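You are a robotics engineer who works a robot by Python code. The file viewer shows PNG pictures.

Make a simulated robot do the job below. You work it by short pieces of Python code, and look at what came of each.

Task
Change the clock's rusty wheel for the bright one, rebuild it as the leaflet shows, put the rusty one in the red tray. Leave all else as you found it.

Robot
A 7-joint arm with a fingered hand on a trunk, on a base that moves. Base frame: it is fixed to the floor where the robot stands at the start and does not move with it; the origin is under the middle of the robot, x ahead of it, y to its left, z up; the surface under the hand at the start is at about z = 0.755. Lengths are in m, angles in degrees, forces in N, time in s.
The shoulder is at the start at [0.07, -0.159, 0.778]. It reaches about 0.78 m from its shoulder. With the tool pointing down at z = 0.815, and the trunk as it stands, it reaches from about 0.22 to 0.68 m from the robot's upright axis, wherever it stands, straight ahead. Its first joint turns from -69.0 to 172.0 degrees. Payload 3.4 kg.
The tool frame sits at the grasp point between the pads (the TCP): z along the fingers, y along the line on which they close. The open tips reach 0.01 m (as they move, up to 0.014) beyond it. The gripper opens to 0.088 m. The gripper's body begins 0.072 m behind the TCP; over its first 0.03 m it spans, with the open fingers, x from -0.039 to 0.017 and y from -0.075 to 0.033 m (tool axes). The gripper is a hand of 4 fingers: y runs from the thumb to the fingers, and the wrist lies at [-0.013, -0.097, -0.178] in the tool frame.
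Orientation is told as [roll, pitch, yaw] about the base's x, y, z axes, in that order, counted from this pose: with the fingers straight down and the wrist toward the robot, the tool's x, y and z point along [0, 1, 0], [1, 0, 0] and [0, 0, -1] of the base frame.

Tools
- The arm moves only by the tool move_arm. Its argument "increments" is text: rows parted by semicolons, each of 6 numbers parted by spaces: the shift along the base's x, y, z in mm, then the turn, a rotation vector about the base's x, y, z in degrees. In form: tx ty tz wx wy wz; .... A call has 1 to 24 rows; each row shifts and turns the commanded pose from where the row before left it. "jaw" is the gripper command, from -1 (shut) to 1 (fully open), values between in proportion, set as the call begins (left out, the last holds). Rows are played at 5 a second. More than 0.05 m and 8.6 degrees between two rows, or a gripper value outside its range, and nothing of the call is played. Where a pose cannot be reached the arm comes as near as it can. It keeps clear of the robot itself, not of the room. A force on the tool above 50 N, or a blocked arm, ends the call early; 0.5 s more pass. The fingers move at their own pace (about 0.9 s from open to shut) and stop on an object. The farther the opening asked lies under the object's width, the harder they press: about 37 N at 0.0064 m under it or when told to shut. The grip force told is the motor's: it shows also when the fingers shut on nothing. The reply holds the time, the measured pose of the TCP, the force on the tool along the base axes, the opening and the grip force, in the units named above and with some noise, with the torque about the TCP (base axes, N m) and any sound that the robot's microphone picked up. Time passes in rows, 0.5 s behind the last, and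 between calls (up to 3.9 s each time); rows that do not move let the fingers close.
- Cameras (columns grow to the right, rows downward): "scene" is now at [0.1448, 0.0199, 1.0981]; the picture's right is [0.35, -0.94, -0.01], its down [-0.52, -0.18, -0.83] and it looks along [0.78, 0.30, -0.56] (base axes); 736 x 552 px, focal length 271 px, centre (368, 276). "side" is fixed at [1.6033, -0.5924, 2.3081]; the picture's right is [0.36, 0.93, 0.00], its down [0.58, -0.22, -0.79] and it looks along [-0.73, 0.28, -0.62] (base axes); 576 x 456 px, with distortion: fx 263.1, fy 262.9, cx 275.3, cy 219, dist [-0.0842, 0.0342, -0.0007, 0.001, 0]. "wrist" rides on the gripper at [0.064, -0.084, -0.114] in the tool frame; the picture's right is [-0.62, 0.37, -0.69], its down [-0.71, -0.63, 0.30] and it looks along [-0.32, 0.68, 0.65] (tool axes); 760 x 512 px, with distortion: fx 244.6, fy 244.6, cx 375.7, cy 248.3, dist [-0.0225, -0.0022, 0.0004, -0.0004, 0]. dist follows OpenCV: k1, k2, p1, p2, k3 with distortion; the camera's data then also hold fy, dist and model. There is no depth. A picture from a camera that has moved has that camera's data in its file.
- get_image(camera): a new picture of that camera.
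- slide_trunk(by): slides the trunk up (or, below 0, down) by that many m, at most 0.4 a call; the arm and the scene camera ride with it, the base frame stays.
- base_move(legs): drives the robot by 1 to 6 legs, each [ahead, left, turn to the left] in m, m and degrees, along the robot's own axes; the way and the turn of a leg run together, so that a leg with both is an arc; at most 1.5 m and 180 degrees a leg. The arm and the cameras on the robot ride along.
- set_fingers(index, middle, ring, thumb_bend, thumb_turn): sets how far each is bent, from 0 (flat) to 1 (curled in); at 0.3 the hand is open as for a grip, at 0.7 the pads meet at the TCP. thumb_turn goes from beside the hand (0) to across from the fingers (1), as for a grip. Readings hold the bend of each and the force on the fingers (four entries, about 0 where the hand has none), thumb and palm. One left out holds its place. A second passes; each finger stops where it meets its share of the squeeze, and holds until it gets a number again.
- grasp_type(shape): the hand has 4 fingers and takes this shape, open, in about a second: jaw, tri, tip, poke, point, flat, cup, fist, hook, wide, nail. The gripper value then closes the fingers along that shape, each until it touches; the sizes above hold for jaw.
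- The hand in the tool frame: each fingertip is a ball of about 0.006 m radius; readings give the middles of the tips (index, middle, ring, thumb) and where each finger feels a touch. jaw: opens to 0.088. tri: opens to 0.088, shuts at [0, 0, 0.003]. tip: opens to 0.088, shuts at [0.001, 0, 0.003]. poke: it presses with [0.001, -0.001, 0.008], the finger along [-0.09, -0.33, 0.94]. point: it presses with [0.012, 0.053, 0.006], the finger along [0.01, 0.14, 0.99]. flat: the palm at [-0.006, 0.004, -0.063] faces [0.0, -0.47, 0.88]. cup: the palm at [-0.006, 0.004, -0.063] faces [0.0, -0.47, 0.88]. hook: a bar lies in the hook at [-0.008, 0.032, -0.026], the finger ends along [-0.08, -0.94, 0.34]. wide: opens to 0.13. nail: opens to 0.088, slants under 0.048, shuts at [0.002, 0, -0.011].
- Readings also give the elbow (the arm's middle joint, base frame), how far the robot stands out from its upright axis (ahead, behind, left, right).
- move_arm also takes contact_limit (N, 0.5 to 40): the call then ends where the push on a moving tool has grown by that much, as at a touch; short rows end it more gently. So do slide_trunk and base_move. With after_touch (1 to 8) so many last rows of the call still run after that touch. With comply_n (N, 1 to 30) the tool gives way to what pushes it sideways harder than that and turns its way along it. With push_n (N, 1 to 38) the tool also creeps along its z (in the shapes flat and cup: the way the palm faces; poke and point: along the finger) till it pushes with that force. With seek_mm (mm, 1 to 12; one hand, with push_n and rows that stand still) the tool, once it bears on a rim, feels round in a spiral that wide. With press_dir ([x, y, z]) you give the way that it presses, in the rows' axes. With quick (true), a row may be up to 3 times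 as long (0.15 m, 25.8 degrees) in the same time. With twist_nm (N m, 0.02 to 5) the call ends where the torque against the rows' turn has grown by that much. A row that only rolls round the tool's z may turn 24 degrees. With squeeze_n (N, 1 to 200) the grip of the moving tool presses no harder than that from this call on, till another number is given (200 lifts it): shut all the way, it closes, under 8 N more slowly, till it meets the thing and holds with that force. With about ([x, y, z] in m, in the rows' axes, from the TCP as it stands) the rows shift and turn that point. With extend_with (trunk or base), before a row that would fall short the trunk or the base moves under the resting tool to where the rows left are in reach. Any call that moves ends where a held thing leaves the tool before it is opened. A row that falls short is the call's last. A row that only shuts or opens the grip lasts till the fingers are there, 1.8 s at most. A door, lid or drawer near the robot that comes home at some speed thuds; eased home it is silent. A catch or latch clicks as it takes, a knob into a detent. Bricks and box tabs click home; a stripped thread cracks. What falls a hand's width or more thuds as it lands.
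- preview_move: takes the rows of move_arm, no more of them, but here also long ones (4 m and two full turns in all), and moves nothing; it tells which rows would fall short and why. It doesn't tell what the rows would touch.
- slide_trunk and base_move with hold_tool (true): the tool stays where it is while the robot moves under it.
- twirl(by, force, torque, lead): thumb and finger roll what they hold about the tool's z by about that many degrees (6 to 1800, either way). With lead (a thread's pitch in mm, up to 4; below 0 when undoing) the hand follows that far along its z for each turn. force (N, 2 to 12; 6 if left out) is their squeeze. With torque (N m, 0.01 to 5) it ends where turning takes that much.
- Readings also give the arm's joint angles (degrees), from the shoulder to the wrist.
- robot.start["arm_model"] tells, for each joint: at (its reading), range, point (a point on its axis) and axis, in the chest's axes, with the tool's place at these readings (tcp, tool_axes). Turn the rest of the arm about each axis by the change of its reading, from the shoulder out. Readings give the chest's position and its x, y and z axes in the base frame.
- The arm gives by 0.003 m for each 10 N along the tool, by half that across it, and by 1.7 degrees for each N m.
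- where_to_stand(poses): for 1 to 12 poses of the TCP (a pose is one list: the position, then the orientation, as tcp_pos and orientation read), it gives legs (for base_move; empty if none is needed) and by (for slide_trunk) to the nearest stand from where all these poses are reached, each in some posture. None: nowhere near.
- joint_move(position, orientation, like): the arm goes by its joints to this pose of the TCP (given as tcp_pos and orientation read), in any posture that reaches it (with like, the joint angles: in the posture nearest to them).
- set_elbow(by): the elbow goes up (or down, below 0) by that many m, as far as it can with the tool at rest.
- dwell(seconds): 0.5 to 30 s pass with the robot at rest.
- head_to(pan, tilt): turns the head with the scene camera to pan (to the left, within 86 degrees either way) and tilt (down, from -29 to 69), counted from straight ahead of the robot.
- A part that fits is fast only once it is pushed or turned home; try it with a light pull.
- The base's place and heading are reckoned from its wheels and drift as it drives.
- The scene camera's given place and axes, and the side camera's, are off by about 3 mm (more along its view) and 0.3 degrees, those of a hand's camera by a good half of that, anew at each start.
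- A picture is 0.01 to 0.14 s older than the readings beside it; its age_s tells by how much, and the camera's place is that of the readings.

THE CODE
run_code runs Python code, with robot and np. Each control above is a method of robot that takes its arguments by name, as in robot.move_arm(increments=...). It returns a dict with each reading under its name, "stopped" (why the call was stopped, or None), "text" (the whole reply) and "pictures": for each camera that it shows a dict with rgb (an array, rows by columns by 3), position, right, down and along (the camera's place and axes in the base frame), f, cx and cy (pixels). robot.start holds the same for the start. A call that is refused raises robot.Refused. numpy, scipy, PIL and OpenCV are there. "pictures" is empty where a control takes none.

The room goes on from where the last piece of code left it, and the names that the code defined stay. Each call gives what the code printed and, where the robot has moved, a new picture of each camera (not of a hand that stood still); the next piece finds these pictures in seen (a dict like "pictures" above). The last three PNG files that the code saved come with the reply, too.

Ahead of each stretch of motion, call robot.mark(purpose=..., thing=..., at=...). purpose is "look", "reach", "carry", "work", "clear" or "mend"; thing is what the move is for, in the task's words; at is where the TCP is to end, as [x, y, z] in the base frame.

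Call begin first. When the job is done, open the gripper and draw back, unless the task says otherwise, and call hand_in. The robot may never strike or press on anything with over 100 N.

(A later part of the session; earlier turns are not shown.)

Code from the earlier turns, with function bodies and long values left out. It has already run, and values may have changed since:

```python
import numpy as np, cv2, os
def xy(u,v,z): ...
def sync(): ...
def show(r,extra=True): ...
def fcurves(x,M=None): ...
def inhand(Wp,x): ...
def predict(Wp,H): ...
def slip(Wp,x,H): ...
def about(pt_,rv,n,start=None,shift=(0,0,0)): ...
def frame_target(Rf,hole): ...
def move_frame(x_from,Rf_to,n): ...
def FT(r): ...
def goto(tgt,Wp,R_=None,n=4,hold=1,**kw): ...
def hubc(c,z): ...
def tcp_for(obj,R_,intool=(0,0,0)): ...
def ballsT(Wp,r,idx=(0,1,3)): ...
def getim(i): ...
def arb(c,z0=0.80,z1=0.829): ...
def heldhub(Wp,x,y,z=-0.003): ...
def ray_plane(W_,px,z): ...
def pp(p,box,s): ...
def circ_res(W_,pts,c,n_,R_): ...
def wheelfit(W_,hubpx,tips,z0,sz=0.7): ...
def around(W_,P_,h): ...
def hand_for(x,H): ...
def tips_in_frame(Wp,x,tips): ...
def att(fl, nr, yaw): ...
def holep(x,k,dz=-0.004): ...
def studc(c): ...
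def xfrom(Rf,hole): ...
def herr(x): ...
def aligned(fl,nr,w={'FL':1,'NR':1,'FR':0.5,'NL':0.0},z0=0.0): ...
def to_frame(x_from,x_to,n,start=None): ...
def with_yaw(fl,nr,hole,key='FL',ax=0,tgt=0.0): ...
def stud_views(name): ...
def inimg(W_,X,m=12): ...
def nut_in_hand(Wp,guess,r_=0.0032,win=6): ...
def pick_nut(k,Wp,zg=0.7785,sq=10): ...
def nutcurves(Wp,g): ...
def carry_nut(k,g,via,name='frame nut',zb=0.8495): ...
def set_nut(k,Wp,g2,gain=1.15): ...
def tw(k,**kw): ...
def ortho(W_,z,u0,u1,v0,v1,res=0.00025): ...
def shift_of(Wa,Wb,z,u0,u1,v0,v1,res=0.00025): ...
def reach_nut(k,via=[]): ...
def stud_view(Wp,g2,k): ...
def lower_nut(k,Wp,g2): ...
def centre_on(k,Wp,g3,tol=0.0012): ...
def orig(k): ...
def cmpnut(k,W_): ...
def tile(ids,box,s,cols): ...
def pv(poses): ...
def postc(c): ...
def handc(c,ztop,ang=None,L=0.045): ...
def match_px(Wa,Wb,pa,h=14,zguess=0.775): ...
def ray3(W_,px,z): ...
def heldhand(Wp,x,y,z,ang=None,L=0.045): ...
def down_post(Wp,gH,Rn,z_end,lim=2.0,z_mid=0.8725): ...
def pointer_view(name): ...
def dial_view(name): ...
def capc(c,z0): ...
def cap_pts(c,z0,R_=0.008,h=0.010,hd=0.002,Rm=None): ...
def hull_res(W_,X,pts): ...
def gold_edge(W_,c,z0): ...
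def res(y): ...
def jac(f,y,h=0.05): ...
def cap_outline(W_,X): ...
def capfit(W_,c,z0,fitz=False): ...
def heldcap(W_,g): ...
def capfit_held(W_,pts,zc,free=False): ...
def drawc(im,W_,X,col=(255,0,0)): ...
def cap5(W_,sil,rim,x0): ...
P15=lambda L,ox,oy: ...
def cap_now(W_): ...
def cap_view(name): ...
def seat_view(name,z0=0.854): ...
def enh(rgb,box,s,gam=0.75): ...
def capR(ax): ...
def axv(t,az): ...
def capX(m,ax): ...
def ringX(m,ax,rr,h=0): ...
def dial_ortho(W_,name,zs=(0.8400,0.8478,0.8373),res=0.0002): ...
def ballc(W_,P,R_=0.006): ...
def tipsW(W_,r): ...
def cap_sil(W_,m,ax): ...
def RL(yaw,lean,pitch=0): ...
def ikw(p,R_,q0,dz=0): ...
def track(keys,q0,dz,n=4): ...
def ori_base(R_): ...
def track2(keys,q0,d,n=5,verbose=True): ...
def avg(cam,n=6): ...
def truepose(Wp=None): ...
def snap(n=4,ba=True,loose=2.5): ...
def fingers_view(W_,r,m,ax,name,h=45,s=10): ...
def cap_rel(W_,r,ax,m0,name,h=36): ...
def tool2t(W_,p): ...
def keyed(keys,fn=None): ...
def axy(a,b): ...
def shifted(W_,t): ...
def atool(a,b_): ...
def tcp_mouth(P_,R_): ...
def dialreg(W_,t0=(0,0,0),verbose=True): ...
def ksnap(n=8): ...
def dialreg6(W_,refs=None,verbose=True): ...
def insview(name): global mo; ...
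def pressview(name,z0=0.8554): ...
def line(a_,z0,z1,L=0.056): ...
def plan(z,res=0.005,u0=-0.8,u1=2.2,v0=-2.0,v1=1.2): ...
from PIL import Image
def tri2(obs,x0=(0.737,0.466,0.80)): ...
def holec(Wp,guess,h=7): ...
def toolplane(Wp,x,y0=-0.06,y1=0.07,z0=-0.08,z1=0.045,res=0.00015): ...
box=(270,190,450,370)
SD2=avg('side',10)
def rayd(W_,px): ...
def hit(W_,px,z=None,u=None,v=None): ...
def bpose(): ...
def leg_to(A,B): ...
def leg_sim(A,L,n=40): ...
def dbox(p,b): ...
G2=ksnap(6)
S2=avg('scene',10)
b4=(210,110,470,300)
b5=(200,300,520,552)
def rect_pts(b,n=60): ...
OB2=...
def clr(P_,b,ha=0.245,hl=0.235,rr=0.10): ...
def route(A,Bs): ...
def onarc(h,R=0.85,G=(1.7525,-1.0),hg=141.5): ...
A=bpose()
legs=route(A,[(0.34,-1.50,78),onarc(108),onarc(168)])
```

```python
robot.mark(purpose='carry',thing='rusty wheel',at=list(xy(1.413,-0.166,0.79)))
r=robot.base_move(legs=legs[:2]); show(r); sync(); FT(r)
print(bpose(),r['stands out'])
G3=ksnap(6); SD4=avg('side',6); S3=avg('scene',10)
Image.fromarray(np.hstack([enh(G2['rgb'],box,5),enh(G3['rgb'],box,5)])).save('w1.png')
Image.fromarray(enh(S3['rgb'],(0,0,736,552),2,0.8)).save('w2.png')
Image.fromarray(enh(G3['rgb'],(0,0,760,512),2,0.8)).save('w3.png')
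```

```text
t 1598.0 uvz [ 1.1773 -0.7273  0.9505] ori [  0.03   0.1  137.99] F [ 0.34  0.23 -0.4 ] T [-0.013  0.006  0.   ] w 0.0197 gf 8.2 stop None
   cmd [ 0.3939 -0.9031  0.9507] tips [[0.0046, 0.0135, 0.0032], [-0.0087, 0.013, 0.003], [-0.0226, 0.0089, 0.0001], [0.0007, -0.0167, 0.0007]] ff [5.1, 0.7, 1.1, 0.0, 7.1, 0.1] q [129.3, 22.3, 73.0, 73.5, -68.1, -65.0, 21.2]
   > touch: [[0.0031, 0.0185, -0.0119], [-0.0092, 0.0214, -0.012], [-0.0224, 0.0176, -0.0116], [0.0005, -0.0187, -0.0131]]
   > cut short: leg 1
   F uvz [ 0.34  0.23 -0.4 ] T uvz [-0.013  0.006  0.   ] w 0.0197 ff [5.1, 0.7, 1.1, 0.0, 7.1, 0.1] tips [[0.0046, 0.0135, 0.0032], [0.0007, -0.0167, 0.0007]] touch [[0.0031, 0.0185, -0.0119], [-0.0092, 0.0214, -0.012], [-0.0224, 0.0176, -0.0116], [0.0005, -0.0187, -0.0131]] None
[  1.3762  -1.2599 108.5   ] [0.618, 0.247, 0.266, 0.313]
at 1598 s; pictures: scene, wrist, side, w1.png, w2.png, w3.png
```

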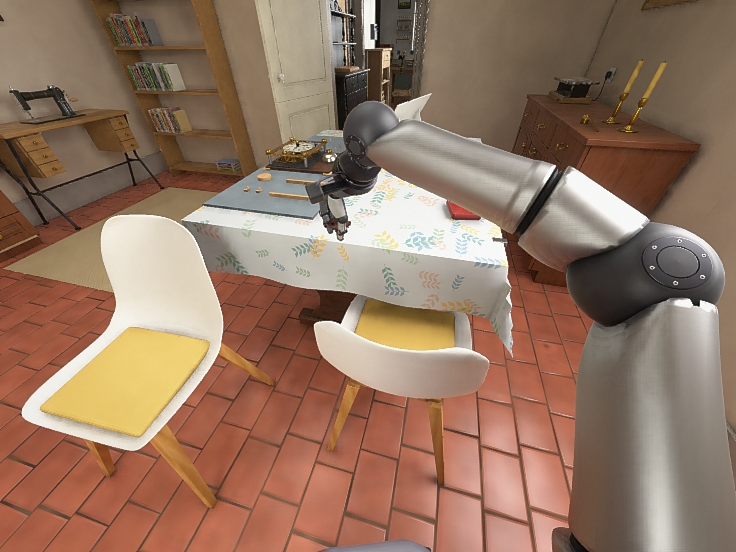

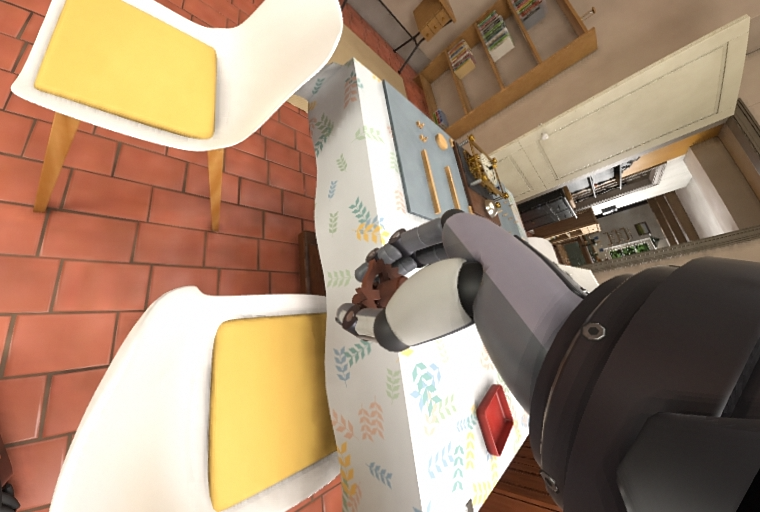

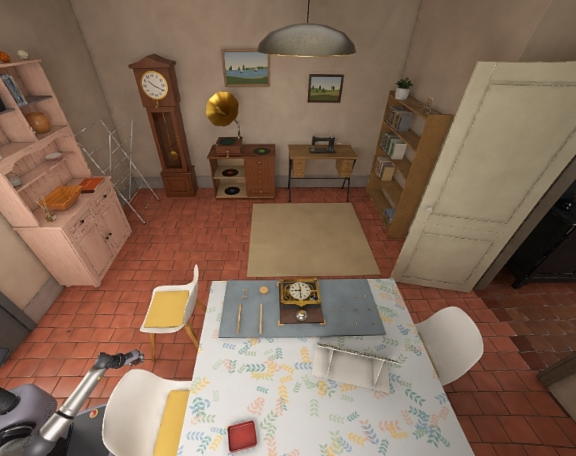

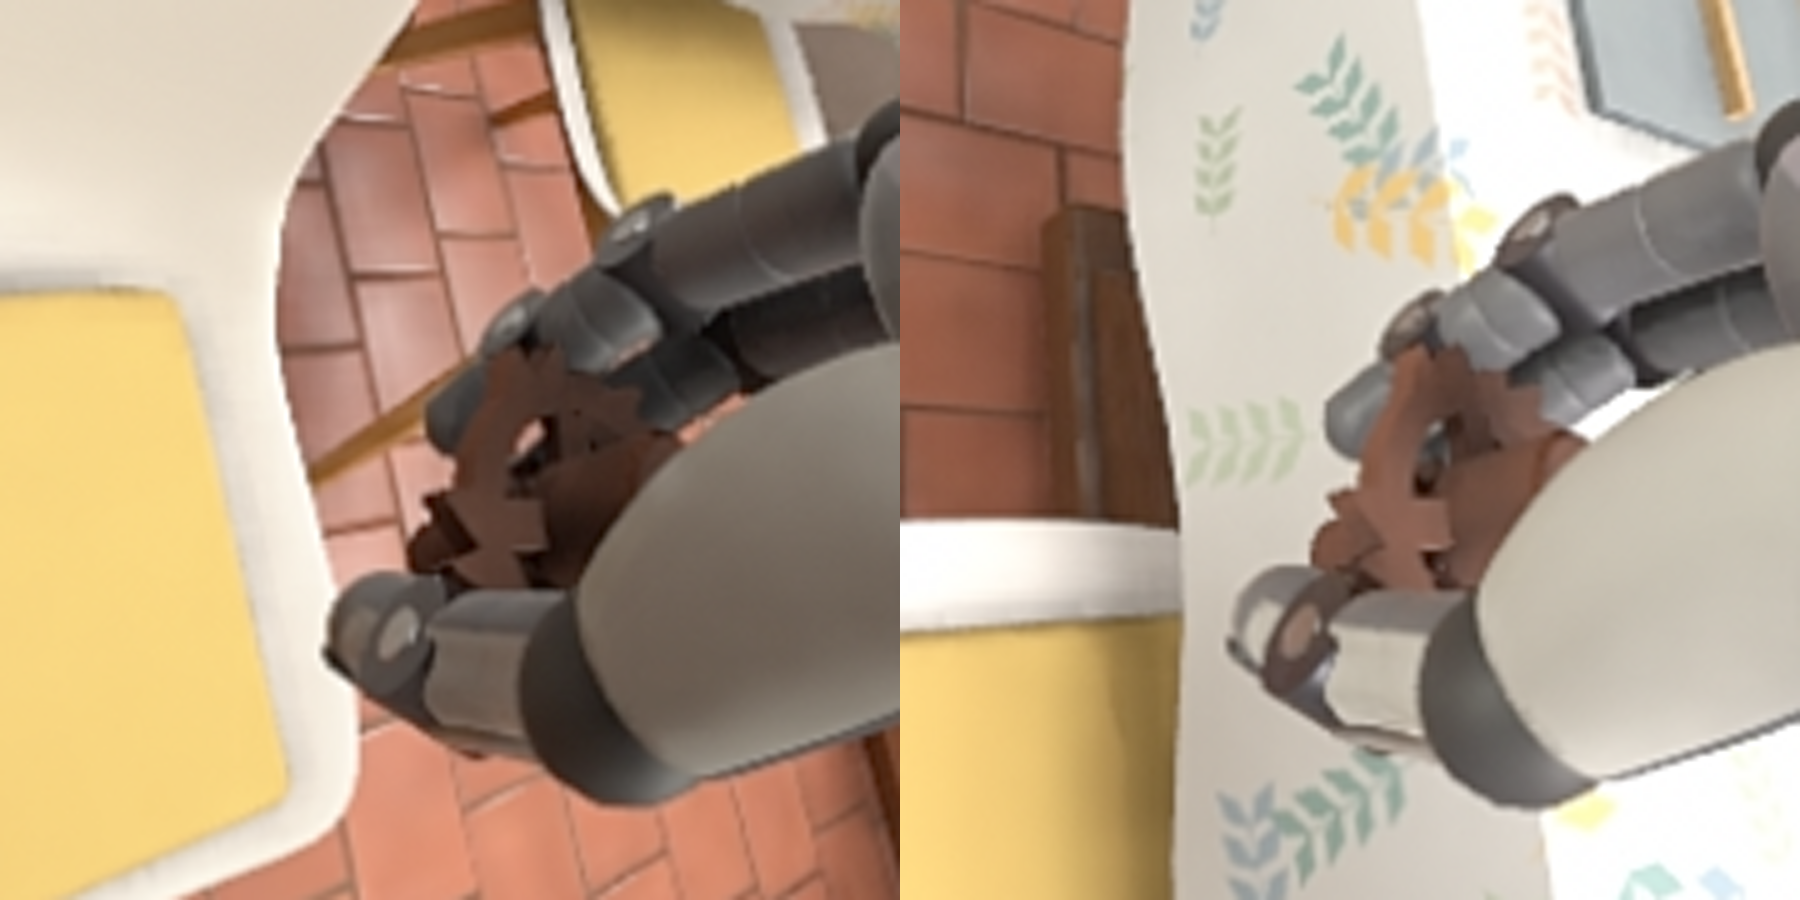

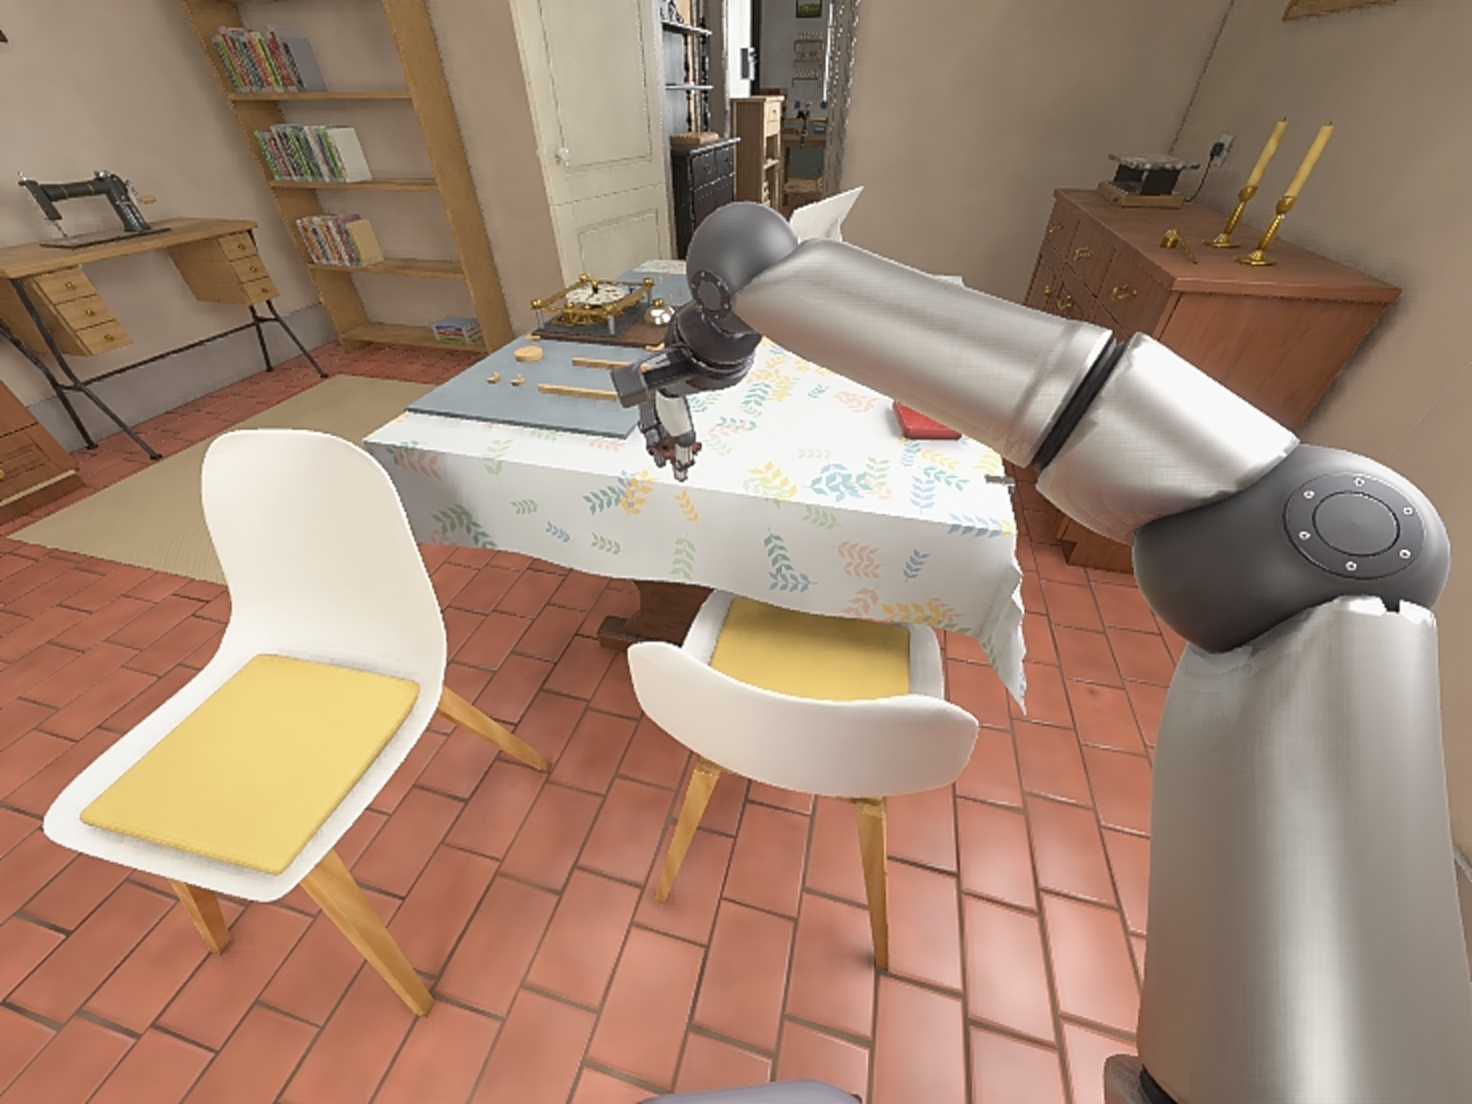

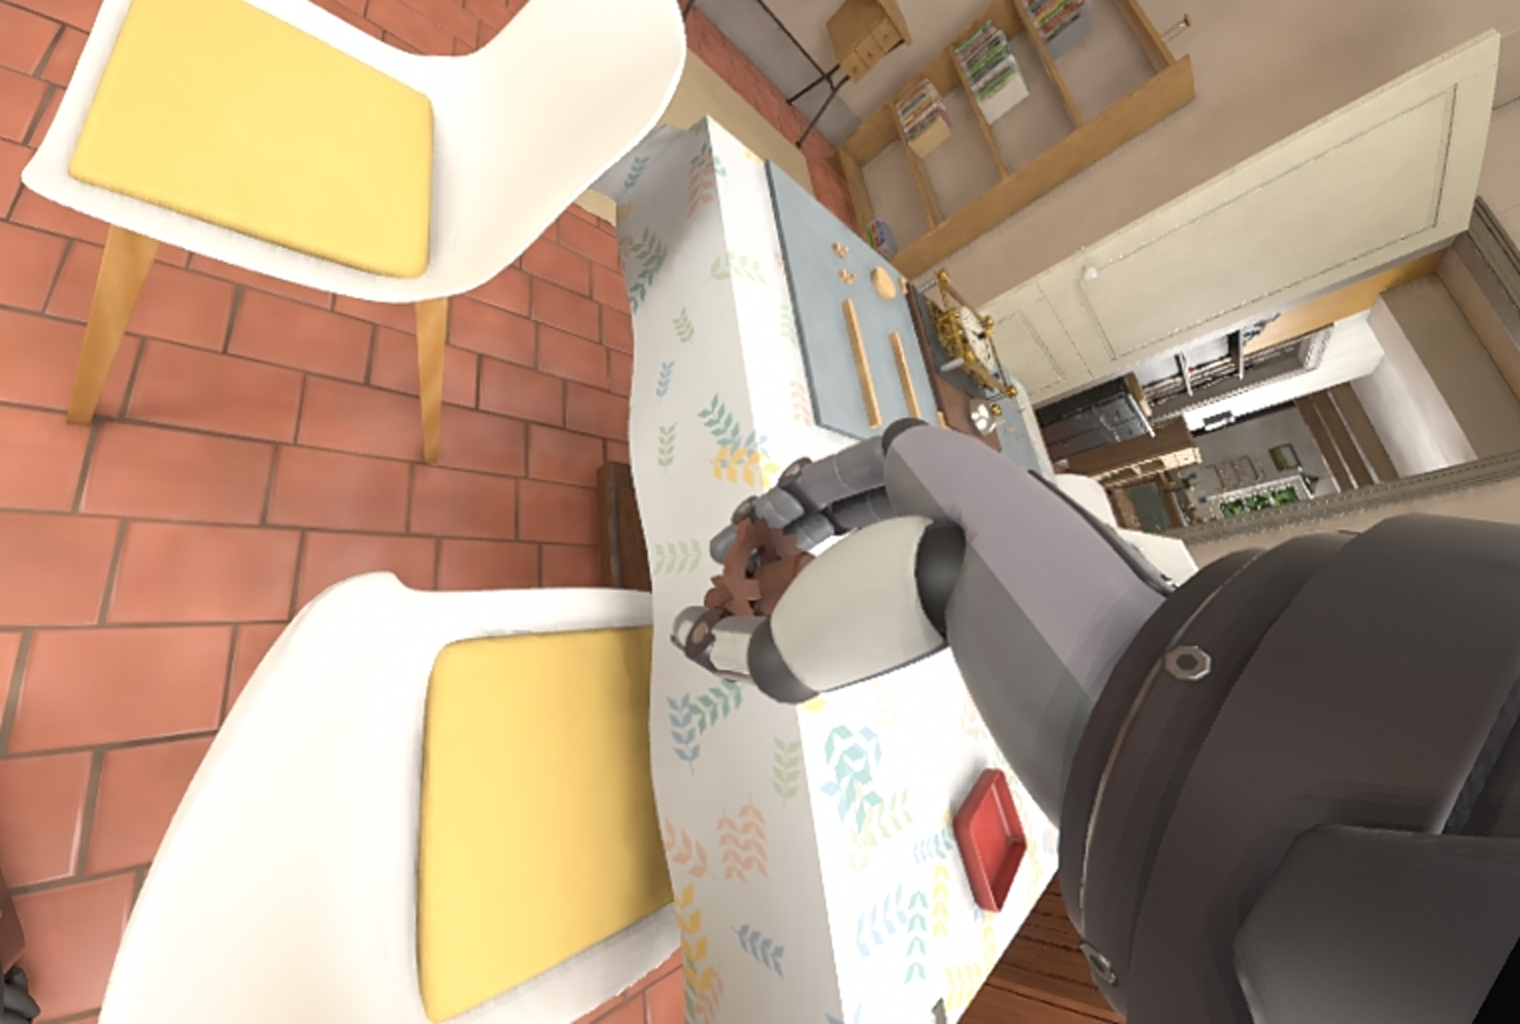

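```python
print(r['text'])
b6=(120,250,230,380)
a_,b_=enh(SD2['rgb'],b6,6,1),enh(SD4['rgb'],b6,6,1)
Image.fromarray(np.hstack([a_,b_,np.clip(4*np.abs(a_.astype(int)-b_),0,255).astype(np.uint8)])).save('w1.png')
b7=(0,0,736,552)
for nme,p,z in [('c2 far rear foot',(882,968),0),('c2 near rear foot',(660,901),0),('c1 far front foot',(424,1014),0),('c1 near front foot',(220,952),0),('c1 far rear foot',(545,770),0),('table far right',(1016,531),0.762),('table near right',(363,440),0.762),('tray a',(906,439),0.762),('tray b',(960,439),0.762),('rug',(8,537),0),('sideboard plinth',(1068,565),0),('base front',(770,1081),0.22),('cloth tip',(1025,714),0.45),('c2 back corner',(978,735),0.76)]:
    print(nme,np.round(hit(S3,pp(p,b7,2),z),3))
Image.fromarray(enh(S3['rgb'],(290,290,540,552),5,0.8)).save('w2.png')
Image.fromarray(enh(SD4['rgb'],(0,330,200,456),7,0.7)).save('w3.png')
```

```text
clock: 1598.0
tcp_pos: [0.86, -1.0795, 0.9488]
orientation: [0.0, 0.0, 118.2]
wrist_force: [0.4, 0.1, -0.4]
wrist_torque: [-0.01, 0.01, 0.0]
grip_width: 0.0197
grip_force: 8.2
shape: jaw
bend: [0.64, 0.64, 0.68, 0.6, 1.0]
finger forces: [5.1, 0.7, 1.1, 0.0, 7.1, 0.1]
fingertips: [[0.0046, 0.0135, 0.0032], [-0.0087, 0.013, 0.003], [-0.0226, 0.0089, 0.0001], [0.0007, -0.0167, 0.0007]]
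touch: [[0.0031, 0.0185, -0.0119], [-0.0092, 0.0214, -0.012], [-0.0224, 0.0176, -0.0116], [0.0005, -0.0187, -0.0131]]
joint angles: [129.3, 22.3, 73.0, 73.5, -68.1, -65.0, 21.2]
elbow: [1.1096, -1.3688, 1.0641]
trunk travel left (down, up): [-0.521, 0.319]
robot x, y, heading: [0.8681, -1.6516, 88.7]
stands out: [0.618, 0.247, 0.266, 0.313]
chest position: [0.8658, -1.6485, 0.8971]
chest axes: [[0.0198, 0.9998, -0.0007], [-0.9998, 0.0198, 0.0002], [0.0002, 0.0007, 1.0]]
head pan, tilt: [-4.9, 40.0]
cut short: leg 1
c2 far rear foot [ 1.532 -0.805  0.   ]
c2 near rear foot [ 1.104 -0.8    0.   ]
c1 far front foot [ 0.768 -1.059  0.   ]
c1 near front foot [ 0.343 -1.072  0.   ]
c1 far rear foot [ 0.749 -0.608  0.   ]
table far right [ 1.568 -0.478  0.762]
table near right [ 0.522 -0.472  0.762]
tray a [ 1.423 -0.248  0.762]
tray b [ 1.512 -0.226  0.762]
rug [-1.568 -0.267  0.   ]
sideboard plinth [2.1   0.474 0.   ]
base front [ 1.359 -1.022  0.22 ]
cloth tip [ 1.671 -0.532  0.45 ]
c2 back corner [ 1.49 -0.81  0.76]
at 1598 s; pictures: w1.png, w2.png, w3.png
```

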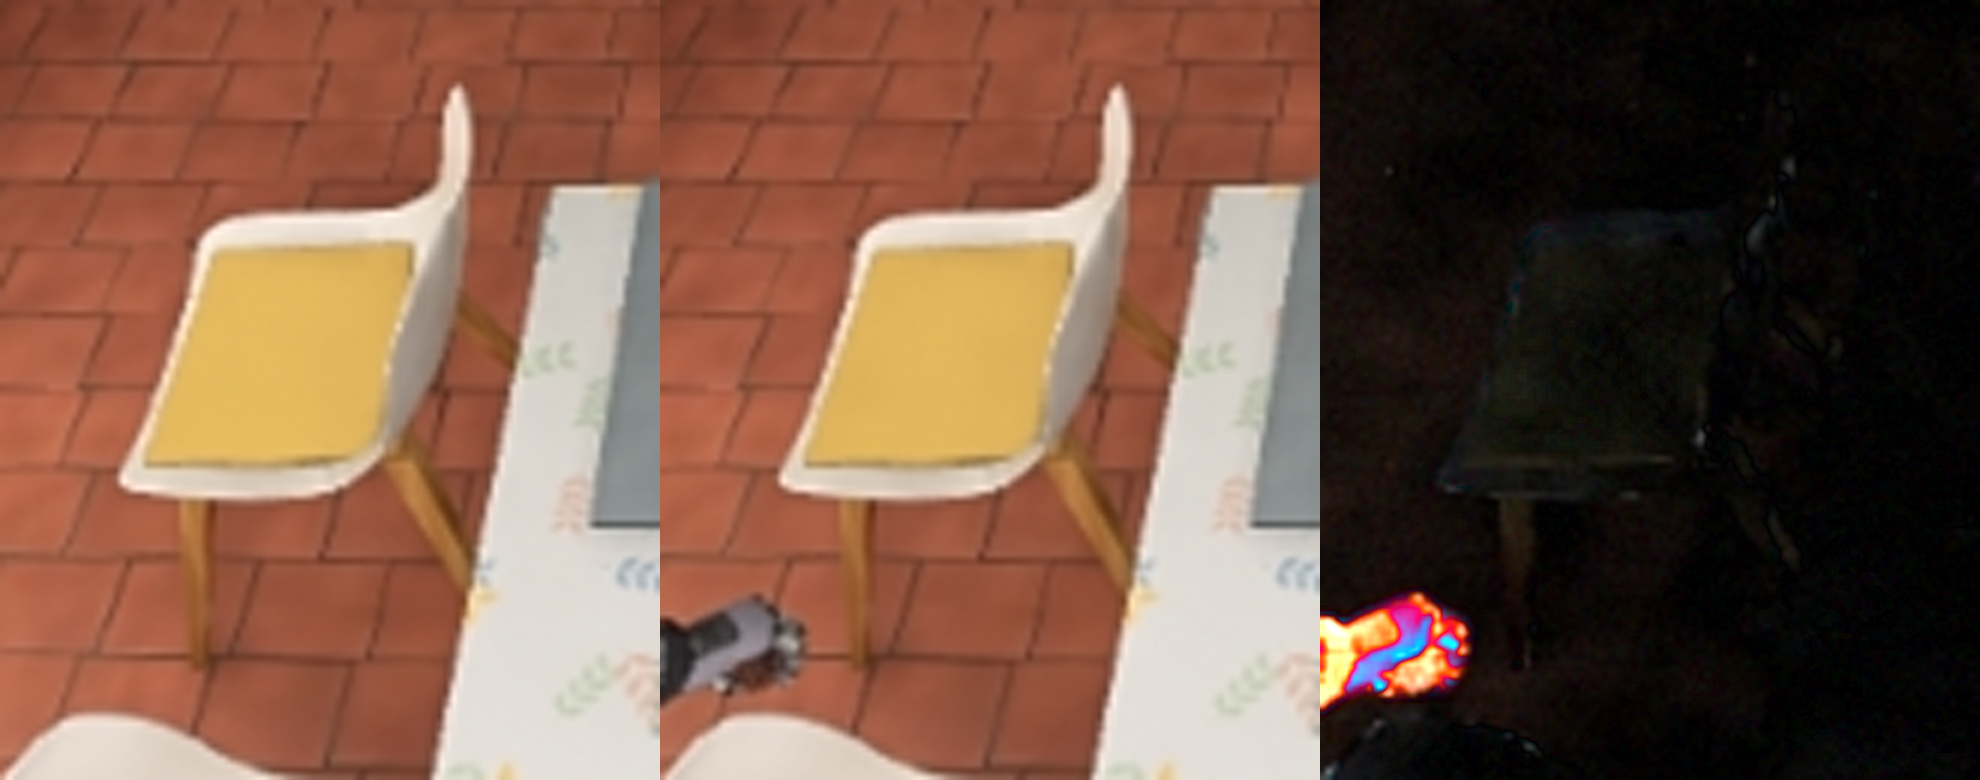

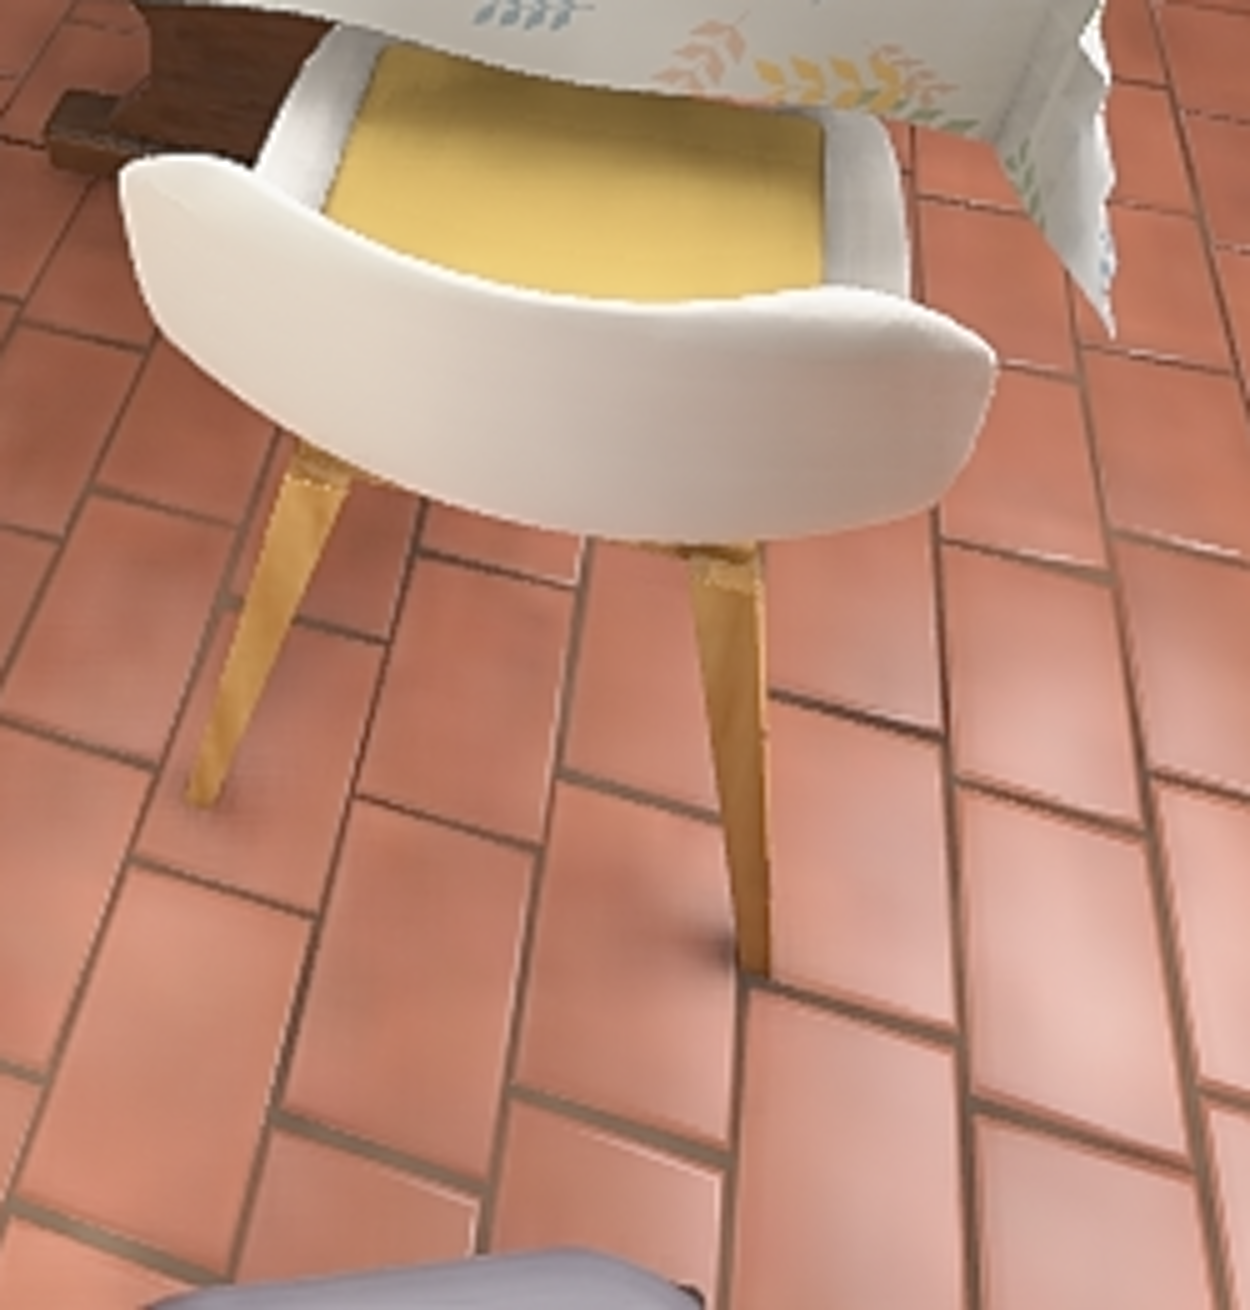

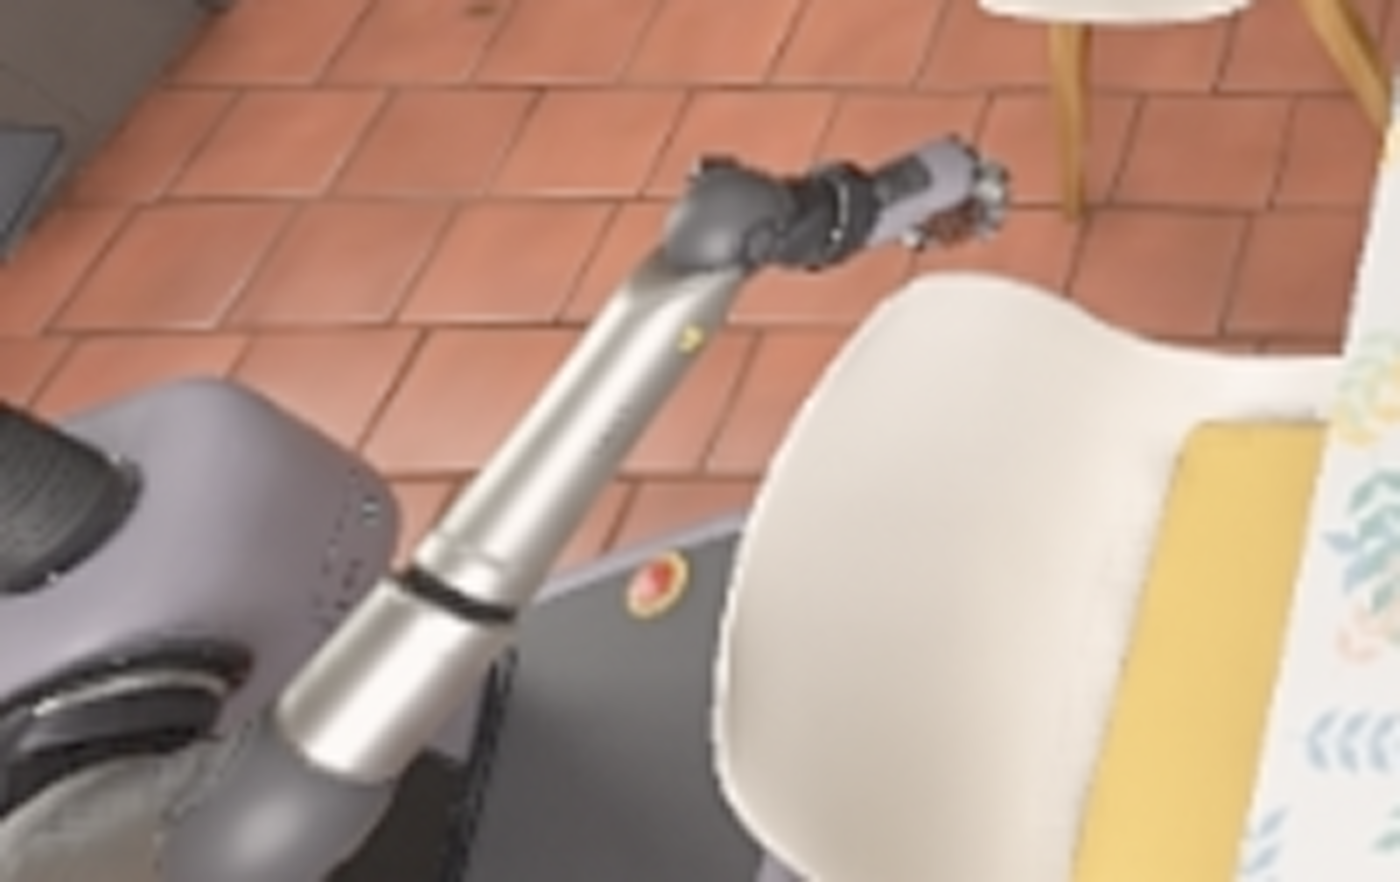

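```python
print('body bottom edge',hit(S2,pp((1458,843),b4,7),0.06),hit(S2,pp((1458,843),b4,7),0.08))
OB2={'table':(0.5,1.59,-0.49,0.92),'chair2':(1.09,1.542,-0.81,-0.33),'chest':(1.965,2.45,-2.35,-1.205),'wallF':(2.43,2.6,-2,0.5)}
G=(1.754,-1.003)
A=bpose()
legs=route(A,[onarc(127,G=G,hg=139),onarc(161,G=G,hg=139)])
robot.mark(purpose='carry',thing='rusty wheel',at=list(xy(1.445,-0.178,0.79)))
r=robot.base_move(legs=legs[:1]); show(r); sync()
print(bpose(),r['stands out'])
S4=avg('scene',10); SD5=avg('side',6)
Image.fromarray(enh(S4['rgb'],(0,0,736,552),2,0.8)).save('w2.png')
```

```text
body bottom edge [ 1.9688 -1.2004  0.06  ] [ 1.9341 -1.1971  0.08  ]
[ 0.005 -0.284 18.5  ] -> [  1.624  -1.124 127.   ] {'chair2': 0.055, 'chest': 0.053}
[-0.    -0.504 34.   ] -> [  1.916  -0.722 161.   ] {'table': 0.139, 'chair2': 0.042, 'chest': 0.038, 'wallF': 0.233}
t 1600.3 uvz [ 1.2715 -0.6755  0.9501] ori [ -0.05  -0.01 156.23] F [ 1.05  0.91 -0.1 ] T [-0.02   0.025  0.04 ] w 0.02 gf 8.1 stop None
   cmd [ 1.1773 -0.7273  0.9505] tips [[0.0046, 0.0135, 0.0032], [-0.0087, 0.013, 0.003], [-0.0226, 0.0089, 0.0001], [0.0007, -0.0167, 0.0007]] ff [5.0, 0.7, 1.1, 0.0, 7.0, 0.0] q [129.3, 22.4, 73.0, 73.5, -68.1, -65.0, 21.2]
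   > touch: [[0.0041, 0.0189, -0.0124], [-0.0089, 0.0221, -0.0115], [-0.0214, 0.017, -0.0118], [0.0003, -0.0183, -0.0127]]
[  1.6246  -1.1165 127.    ] [0.618, 0.245, 0.258, 0.315]
at 1600 s; pictures: scene, wrist, side, w2.png
```

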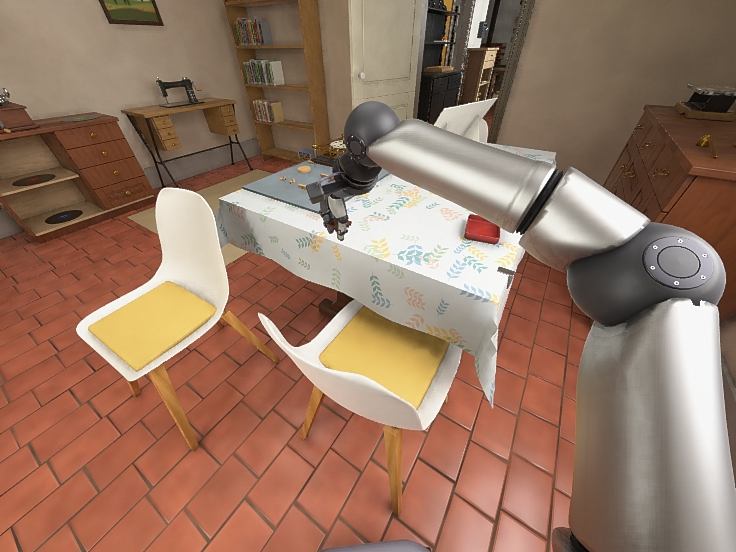

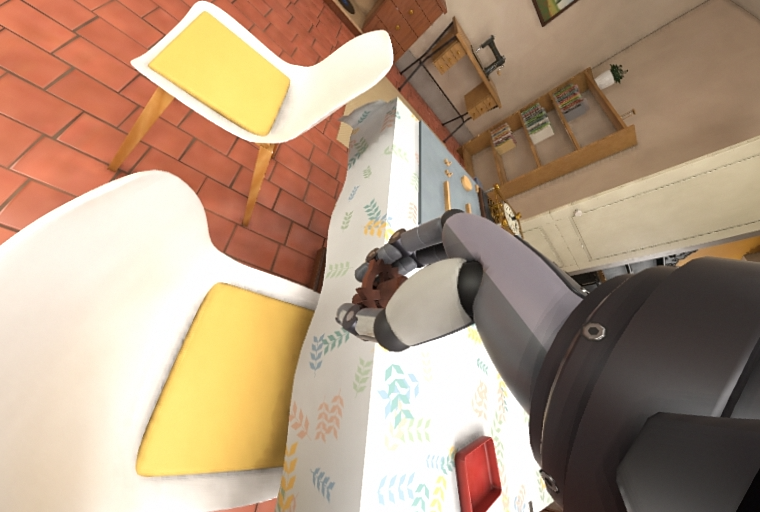

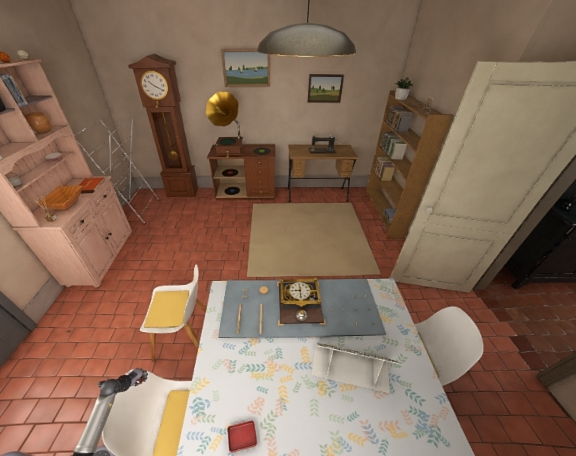

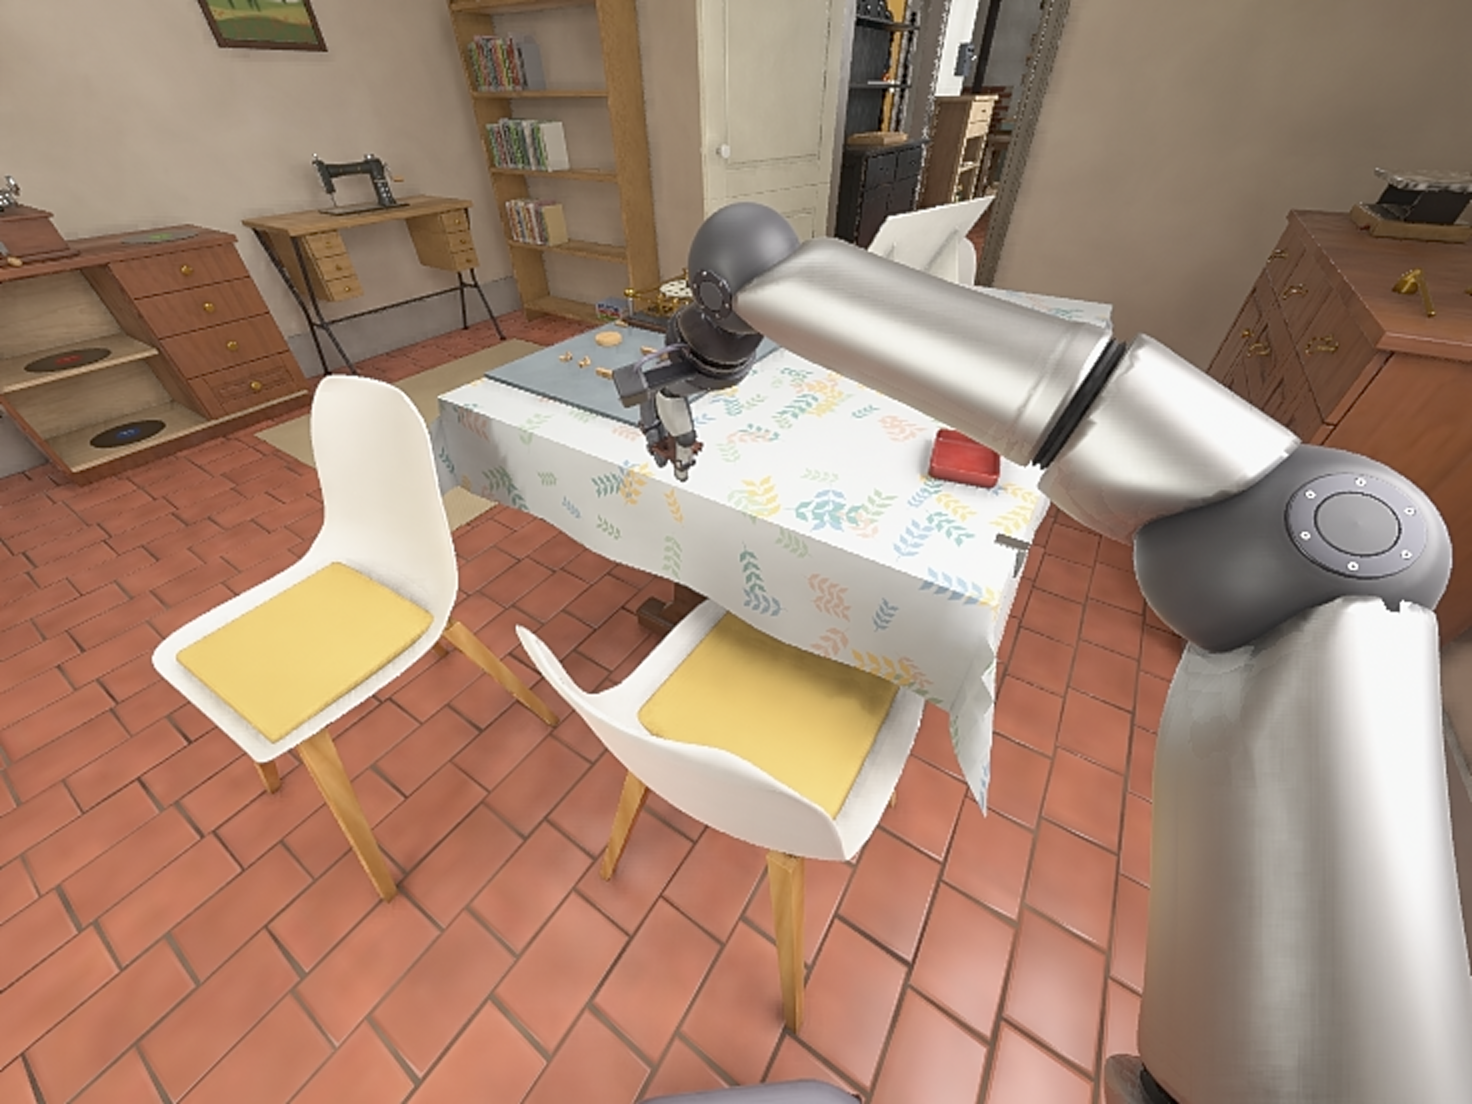

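```python
print('foot',hit(S4,pp((793,1030),b7,2),0),'foot2',hit(S4,pp((606,878),b7,2),0),'corner',hit(S4,pp((1001,588),b7,2),0.762))
print('sideboard top corner',hit(S3,pp((1175,277),b7,2),v=0.455),'body bottom',hit(S3,pp((1058,538),b7,2),v=0.474),'plinth',hit(S3,pp((1068,565),b7,2),0))
Image.fromarray(enh(S3['rgb'],(500,230,600,310),10,0.6)).save('w1.png')
Image.fromarray(enh(S2['rgb'],(400,180,540,250),10,0.6)).save('w2.png')
Image.fromarray(enh(S4['rgb'],(440,195,520,260),12,0.8)).save('w3.png')
```

```text
foot [ 1.5339 -0.8015  0.    ] foot2 [ 1.105  -0.7945  0.    ] corner [ 1.5696 -0.4442  0.762 ]
sideboard top corner [2.0038 0.455  0.8893] body bottom [2.0322 0.474  0.1033] plinth [2.0999 0.4736 0.    ]
at 1600 s; pictures: w1.png, w2.png, w3.png
```

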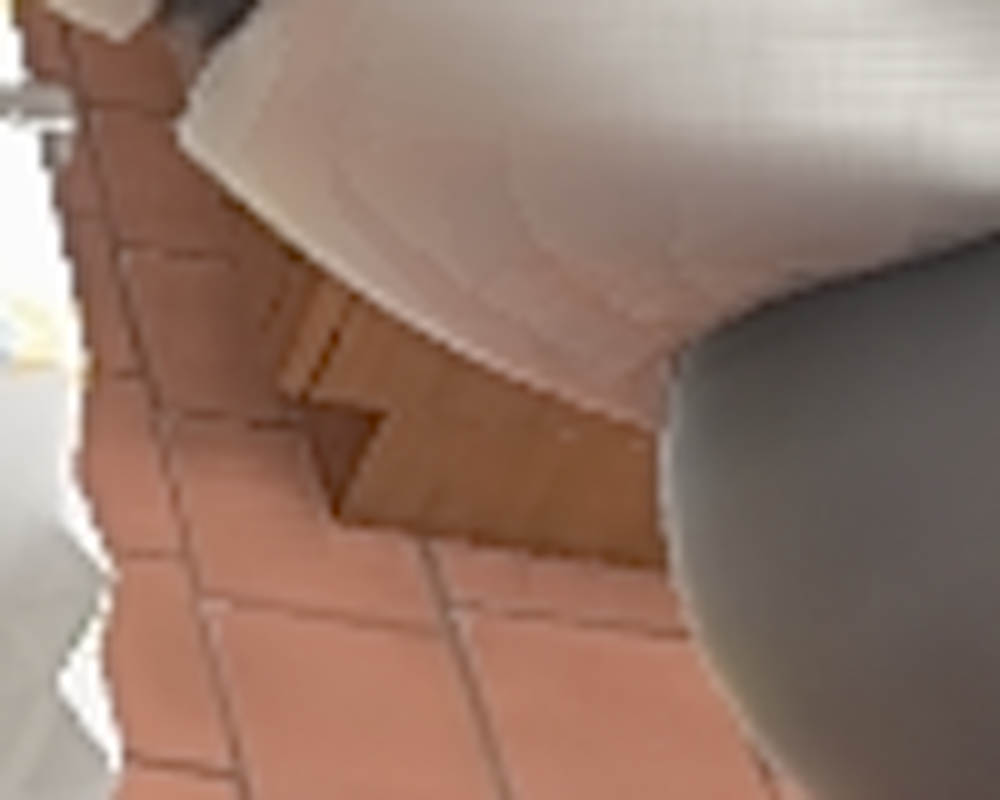

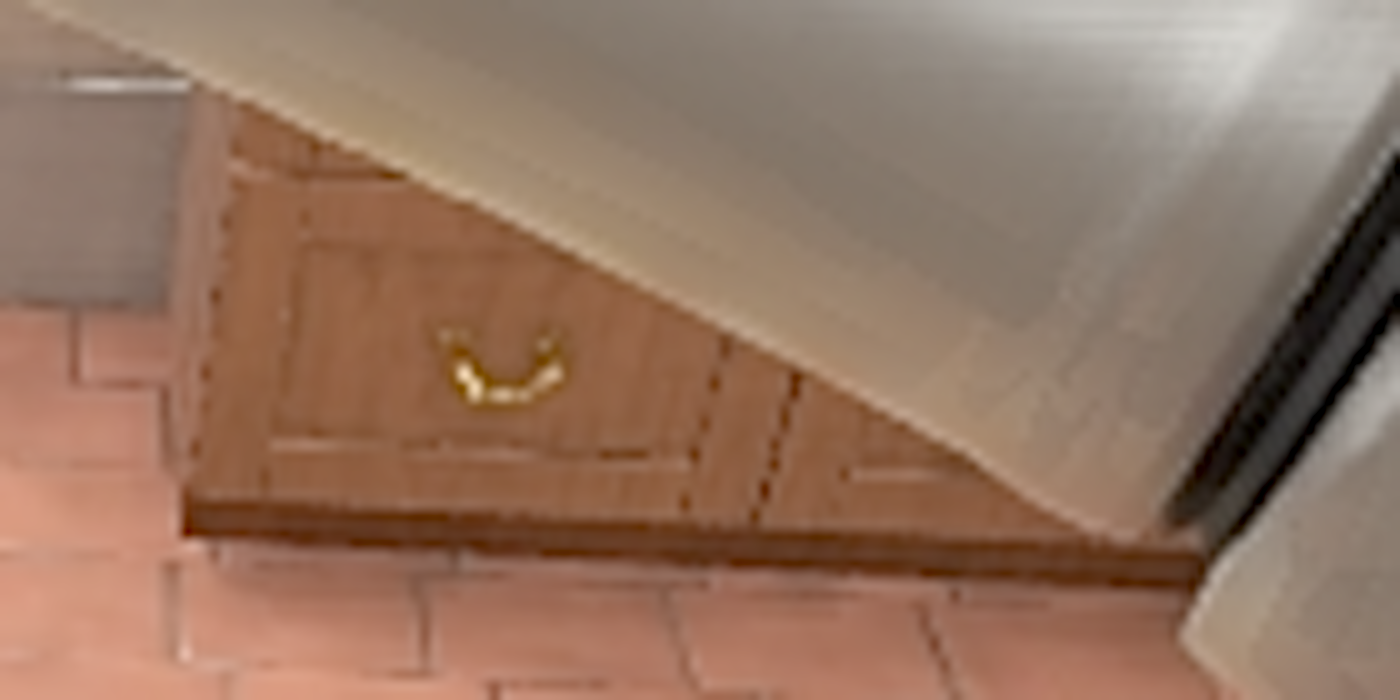

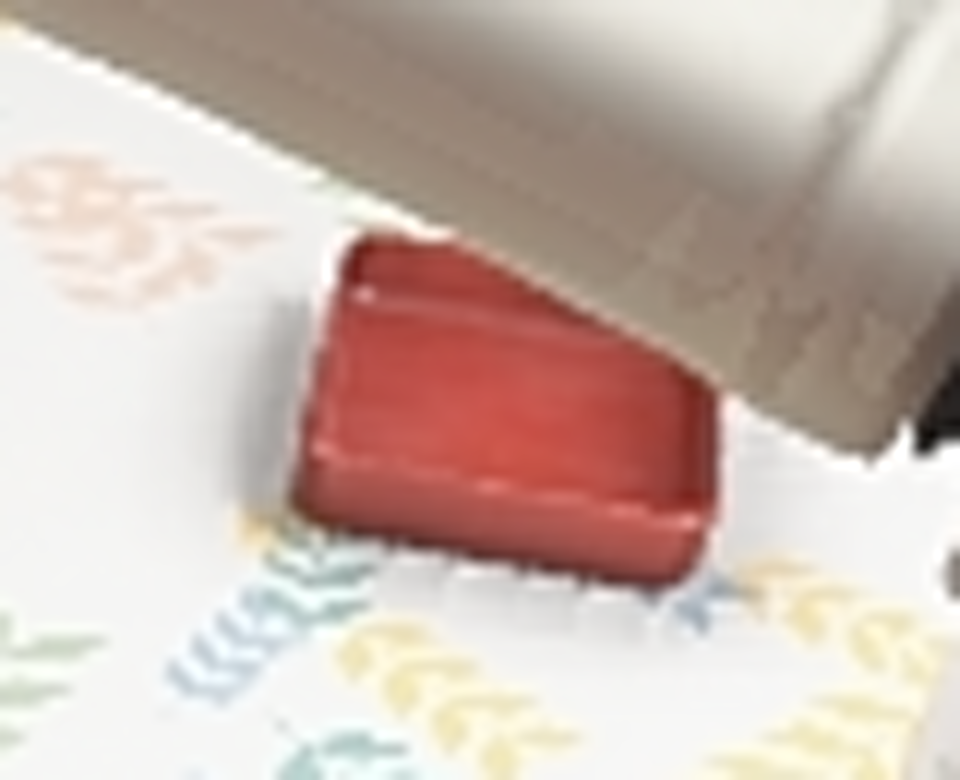

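```python
OB2={'table':(0.5,1.59,-0.49,0.92),'chair2':(1.09,1.543,-0.805,-0.33),'chest':(1.965,2.45,-2.35,-1.203),'wallF':(2.43,2.6,-2,0.5)}
A=bpose()
L=[0.0,-0.49,33.0]; tr=leg_sim(A,L,60); print(tr[-1],{k:round(float(min(clr(p,b,0.232,0.23) for p in tr)),3) for k,b in OB2.items()})
robot.mark(purpose='carry',thing='rusty wheel',at=list(xy(1.445,-0.17,0.79)))
r=robot.base_move(legs=[L]); show(r); sync()
print(bpose(),r['stands out'])
S5=avg('scene',10); SD6=avg('side',8); G5=ksnap(8)
Image.fromarray(enh(S5['rgb'],(0,0,736,552),2,0.8)).save('w2.png')
Image.fromarray(enh(G5['rgb'],(0,0,760,512),2,0.8)).save('w3.png')
```

```text
[  1.9121  -0.728  160.    ] {'table': 0.152, 'chair2': 0.053, 'chest': 0.055, 'wallF': 0.249}
t 1603.5 uvz [ 1.3749 -0.5502  0.9513] ori [   0.02   -0.04 -170.75] F [-0.14  0.38 -0.6 ] T [ 0.026 -0.012  0.   ] w 0.0187 gf 8.1 stop None
   cmd [ 1.2715 -0.6755  0.9501] tips [[0.0046, 0.0135, 0.0032], [-0.0103, 0.0121, 0.0033], [-0.0222, 0.008, -0.0002], [0.0007, -0.0167, 0.0007]] ff [4.2, 1.2, 1.2, 0.0, 6.8, 0.0] q [129.3, 22.4, 73.0, 73.5, -68.1, -65.0, 21.2]
   > touch: [[0.0055, 0.0195, -0.0119], [-0.0102, 0.0212, -0.0119], [-0.0218, 0.0171, -0.0133], [0.0003, -0.0189, -0.013]]
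[  1.9131  -0.7312 159.9   ] [0.618, 0.258, 0.257, 0.314]
at 1604 s; pictures: scene, wrist, side, w2.png, w3.png
```

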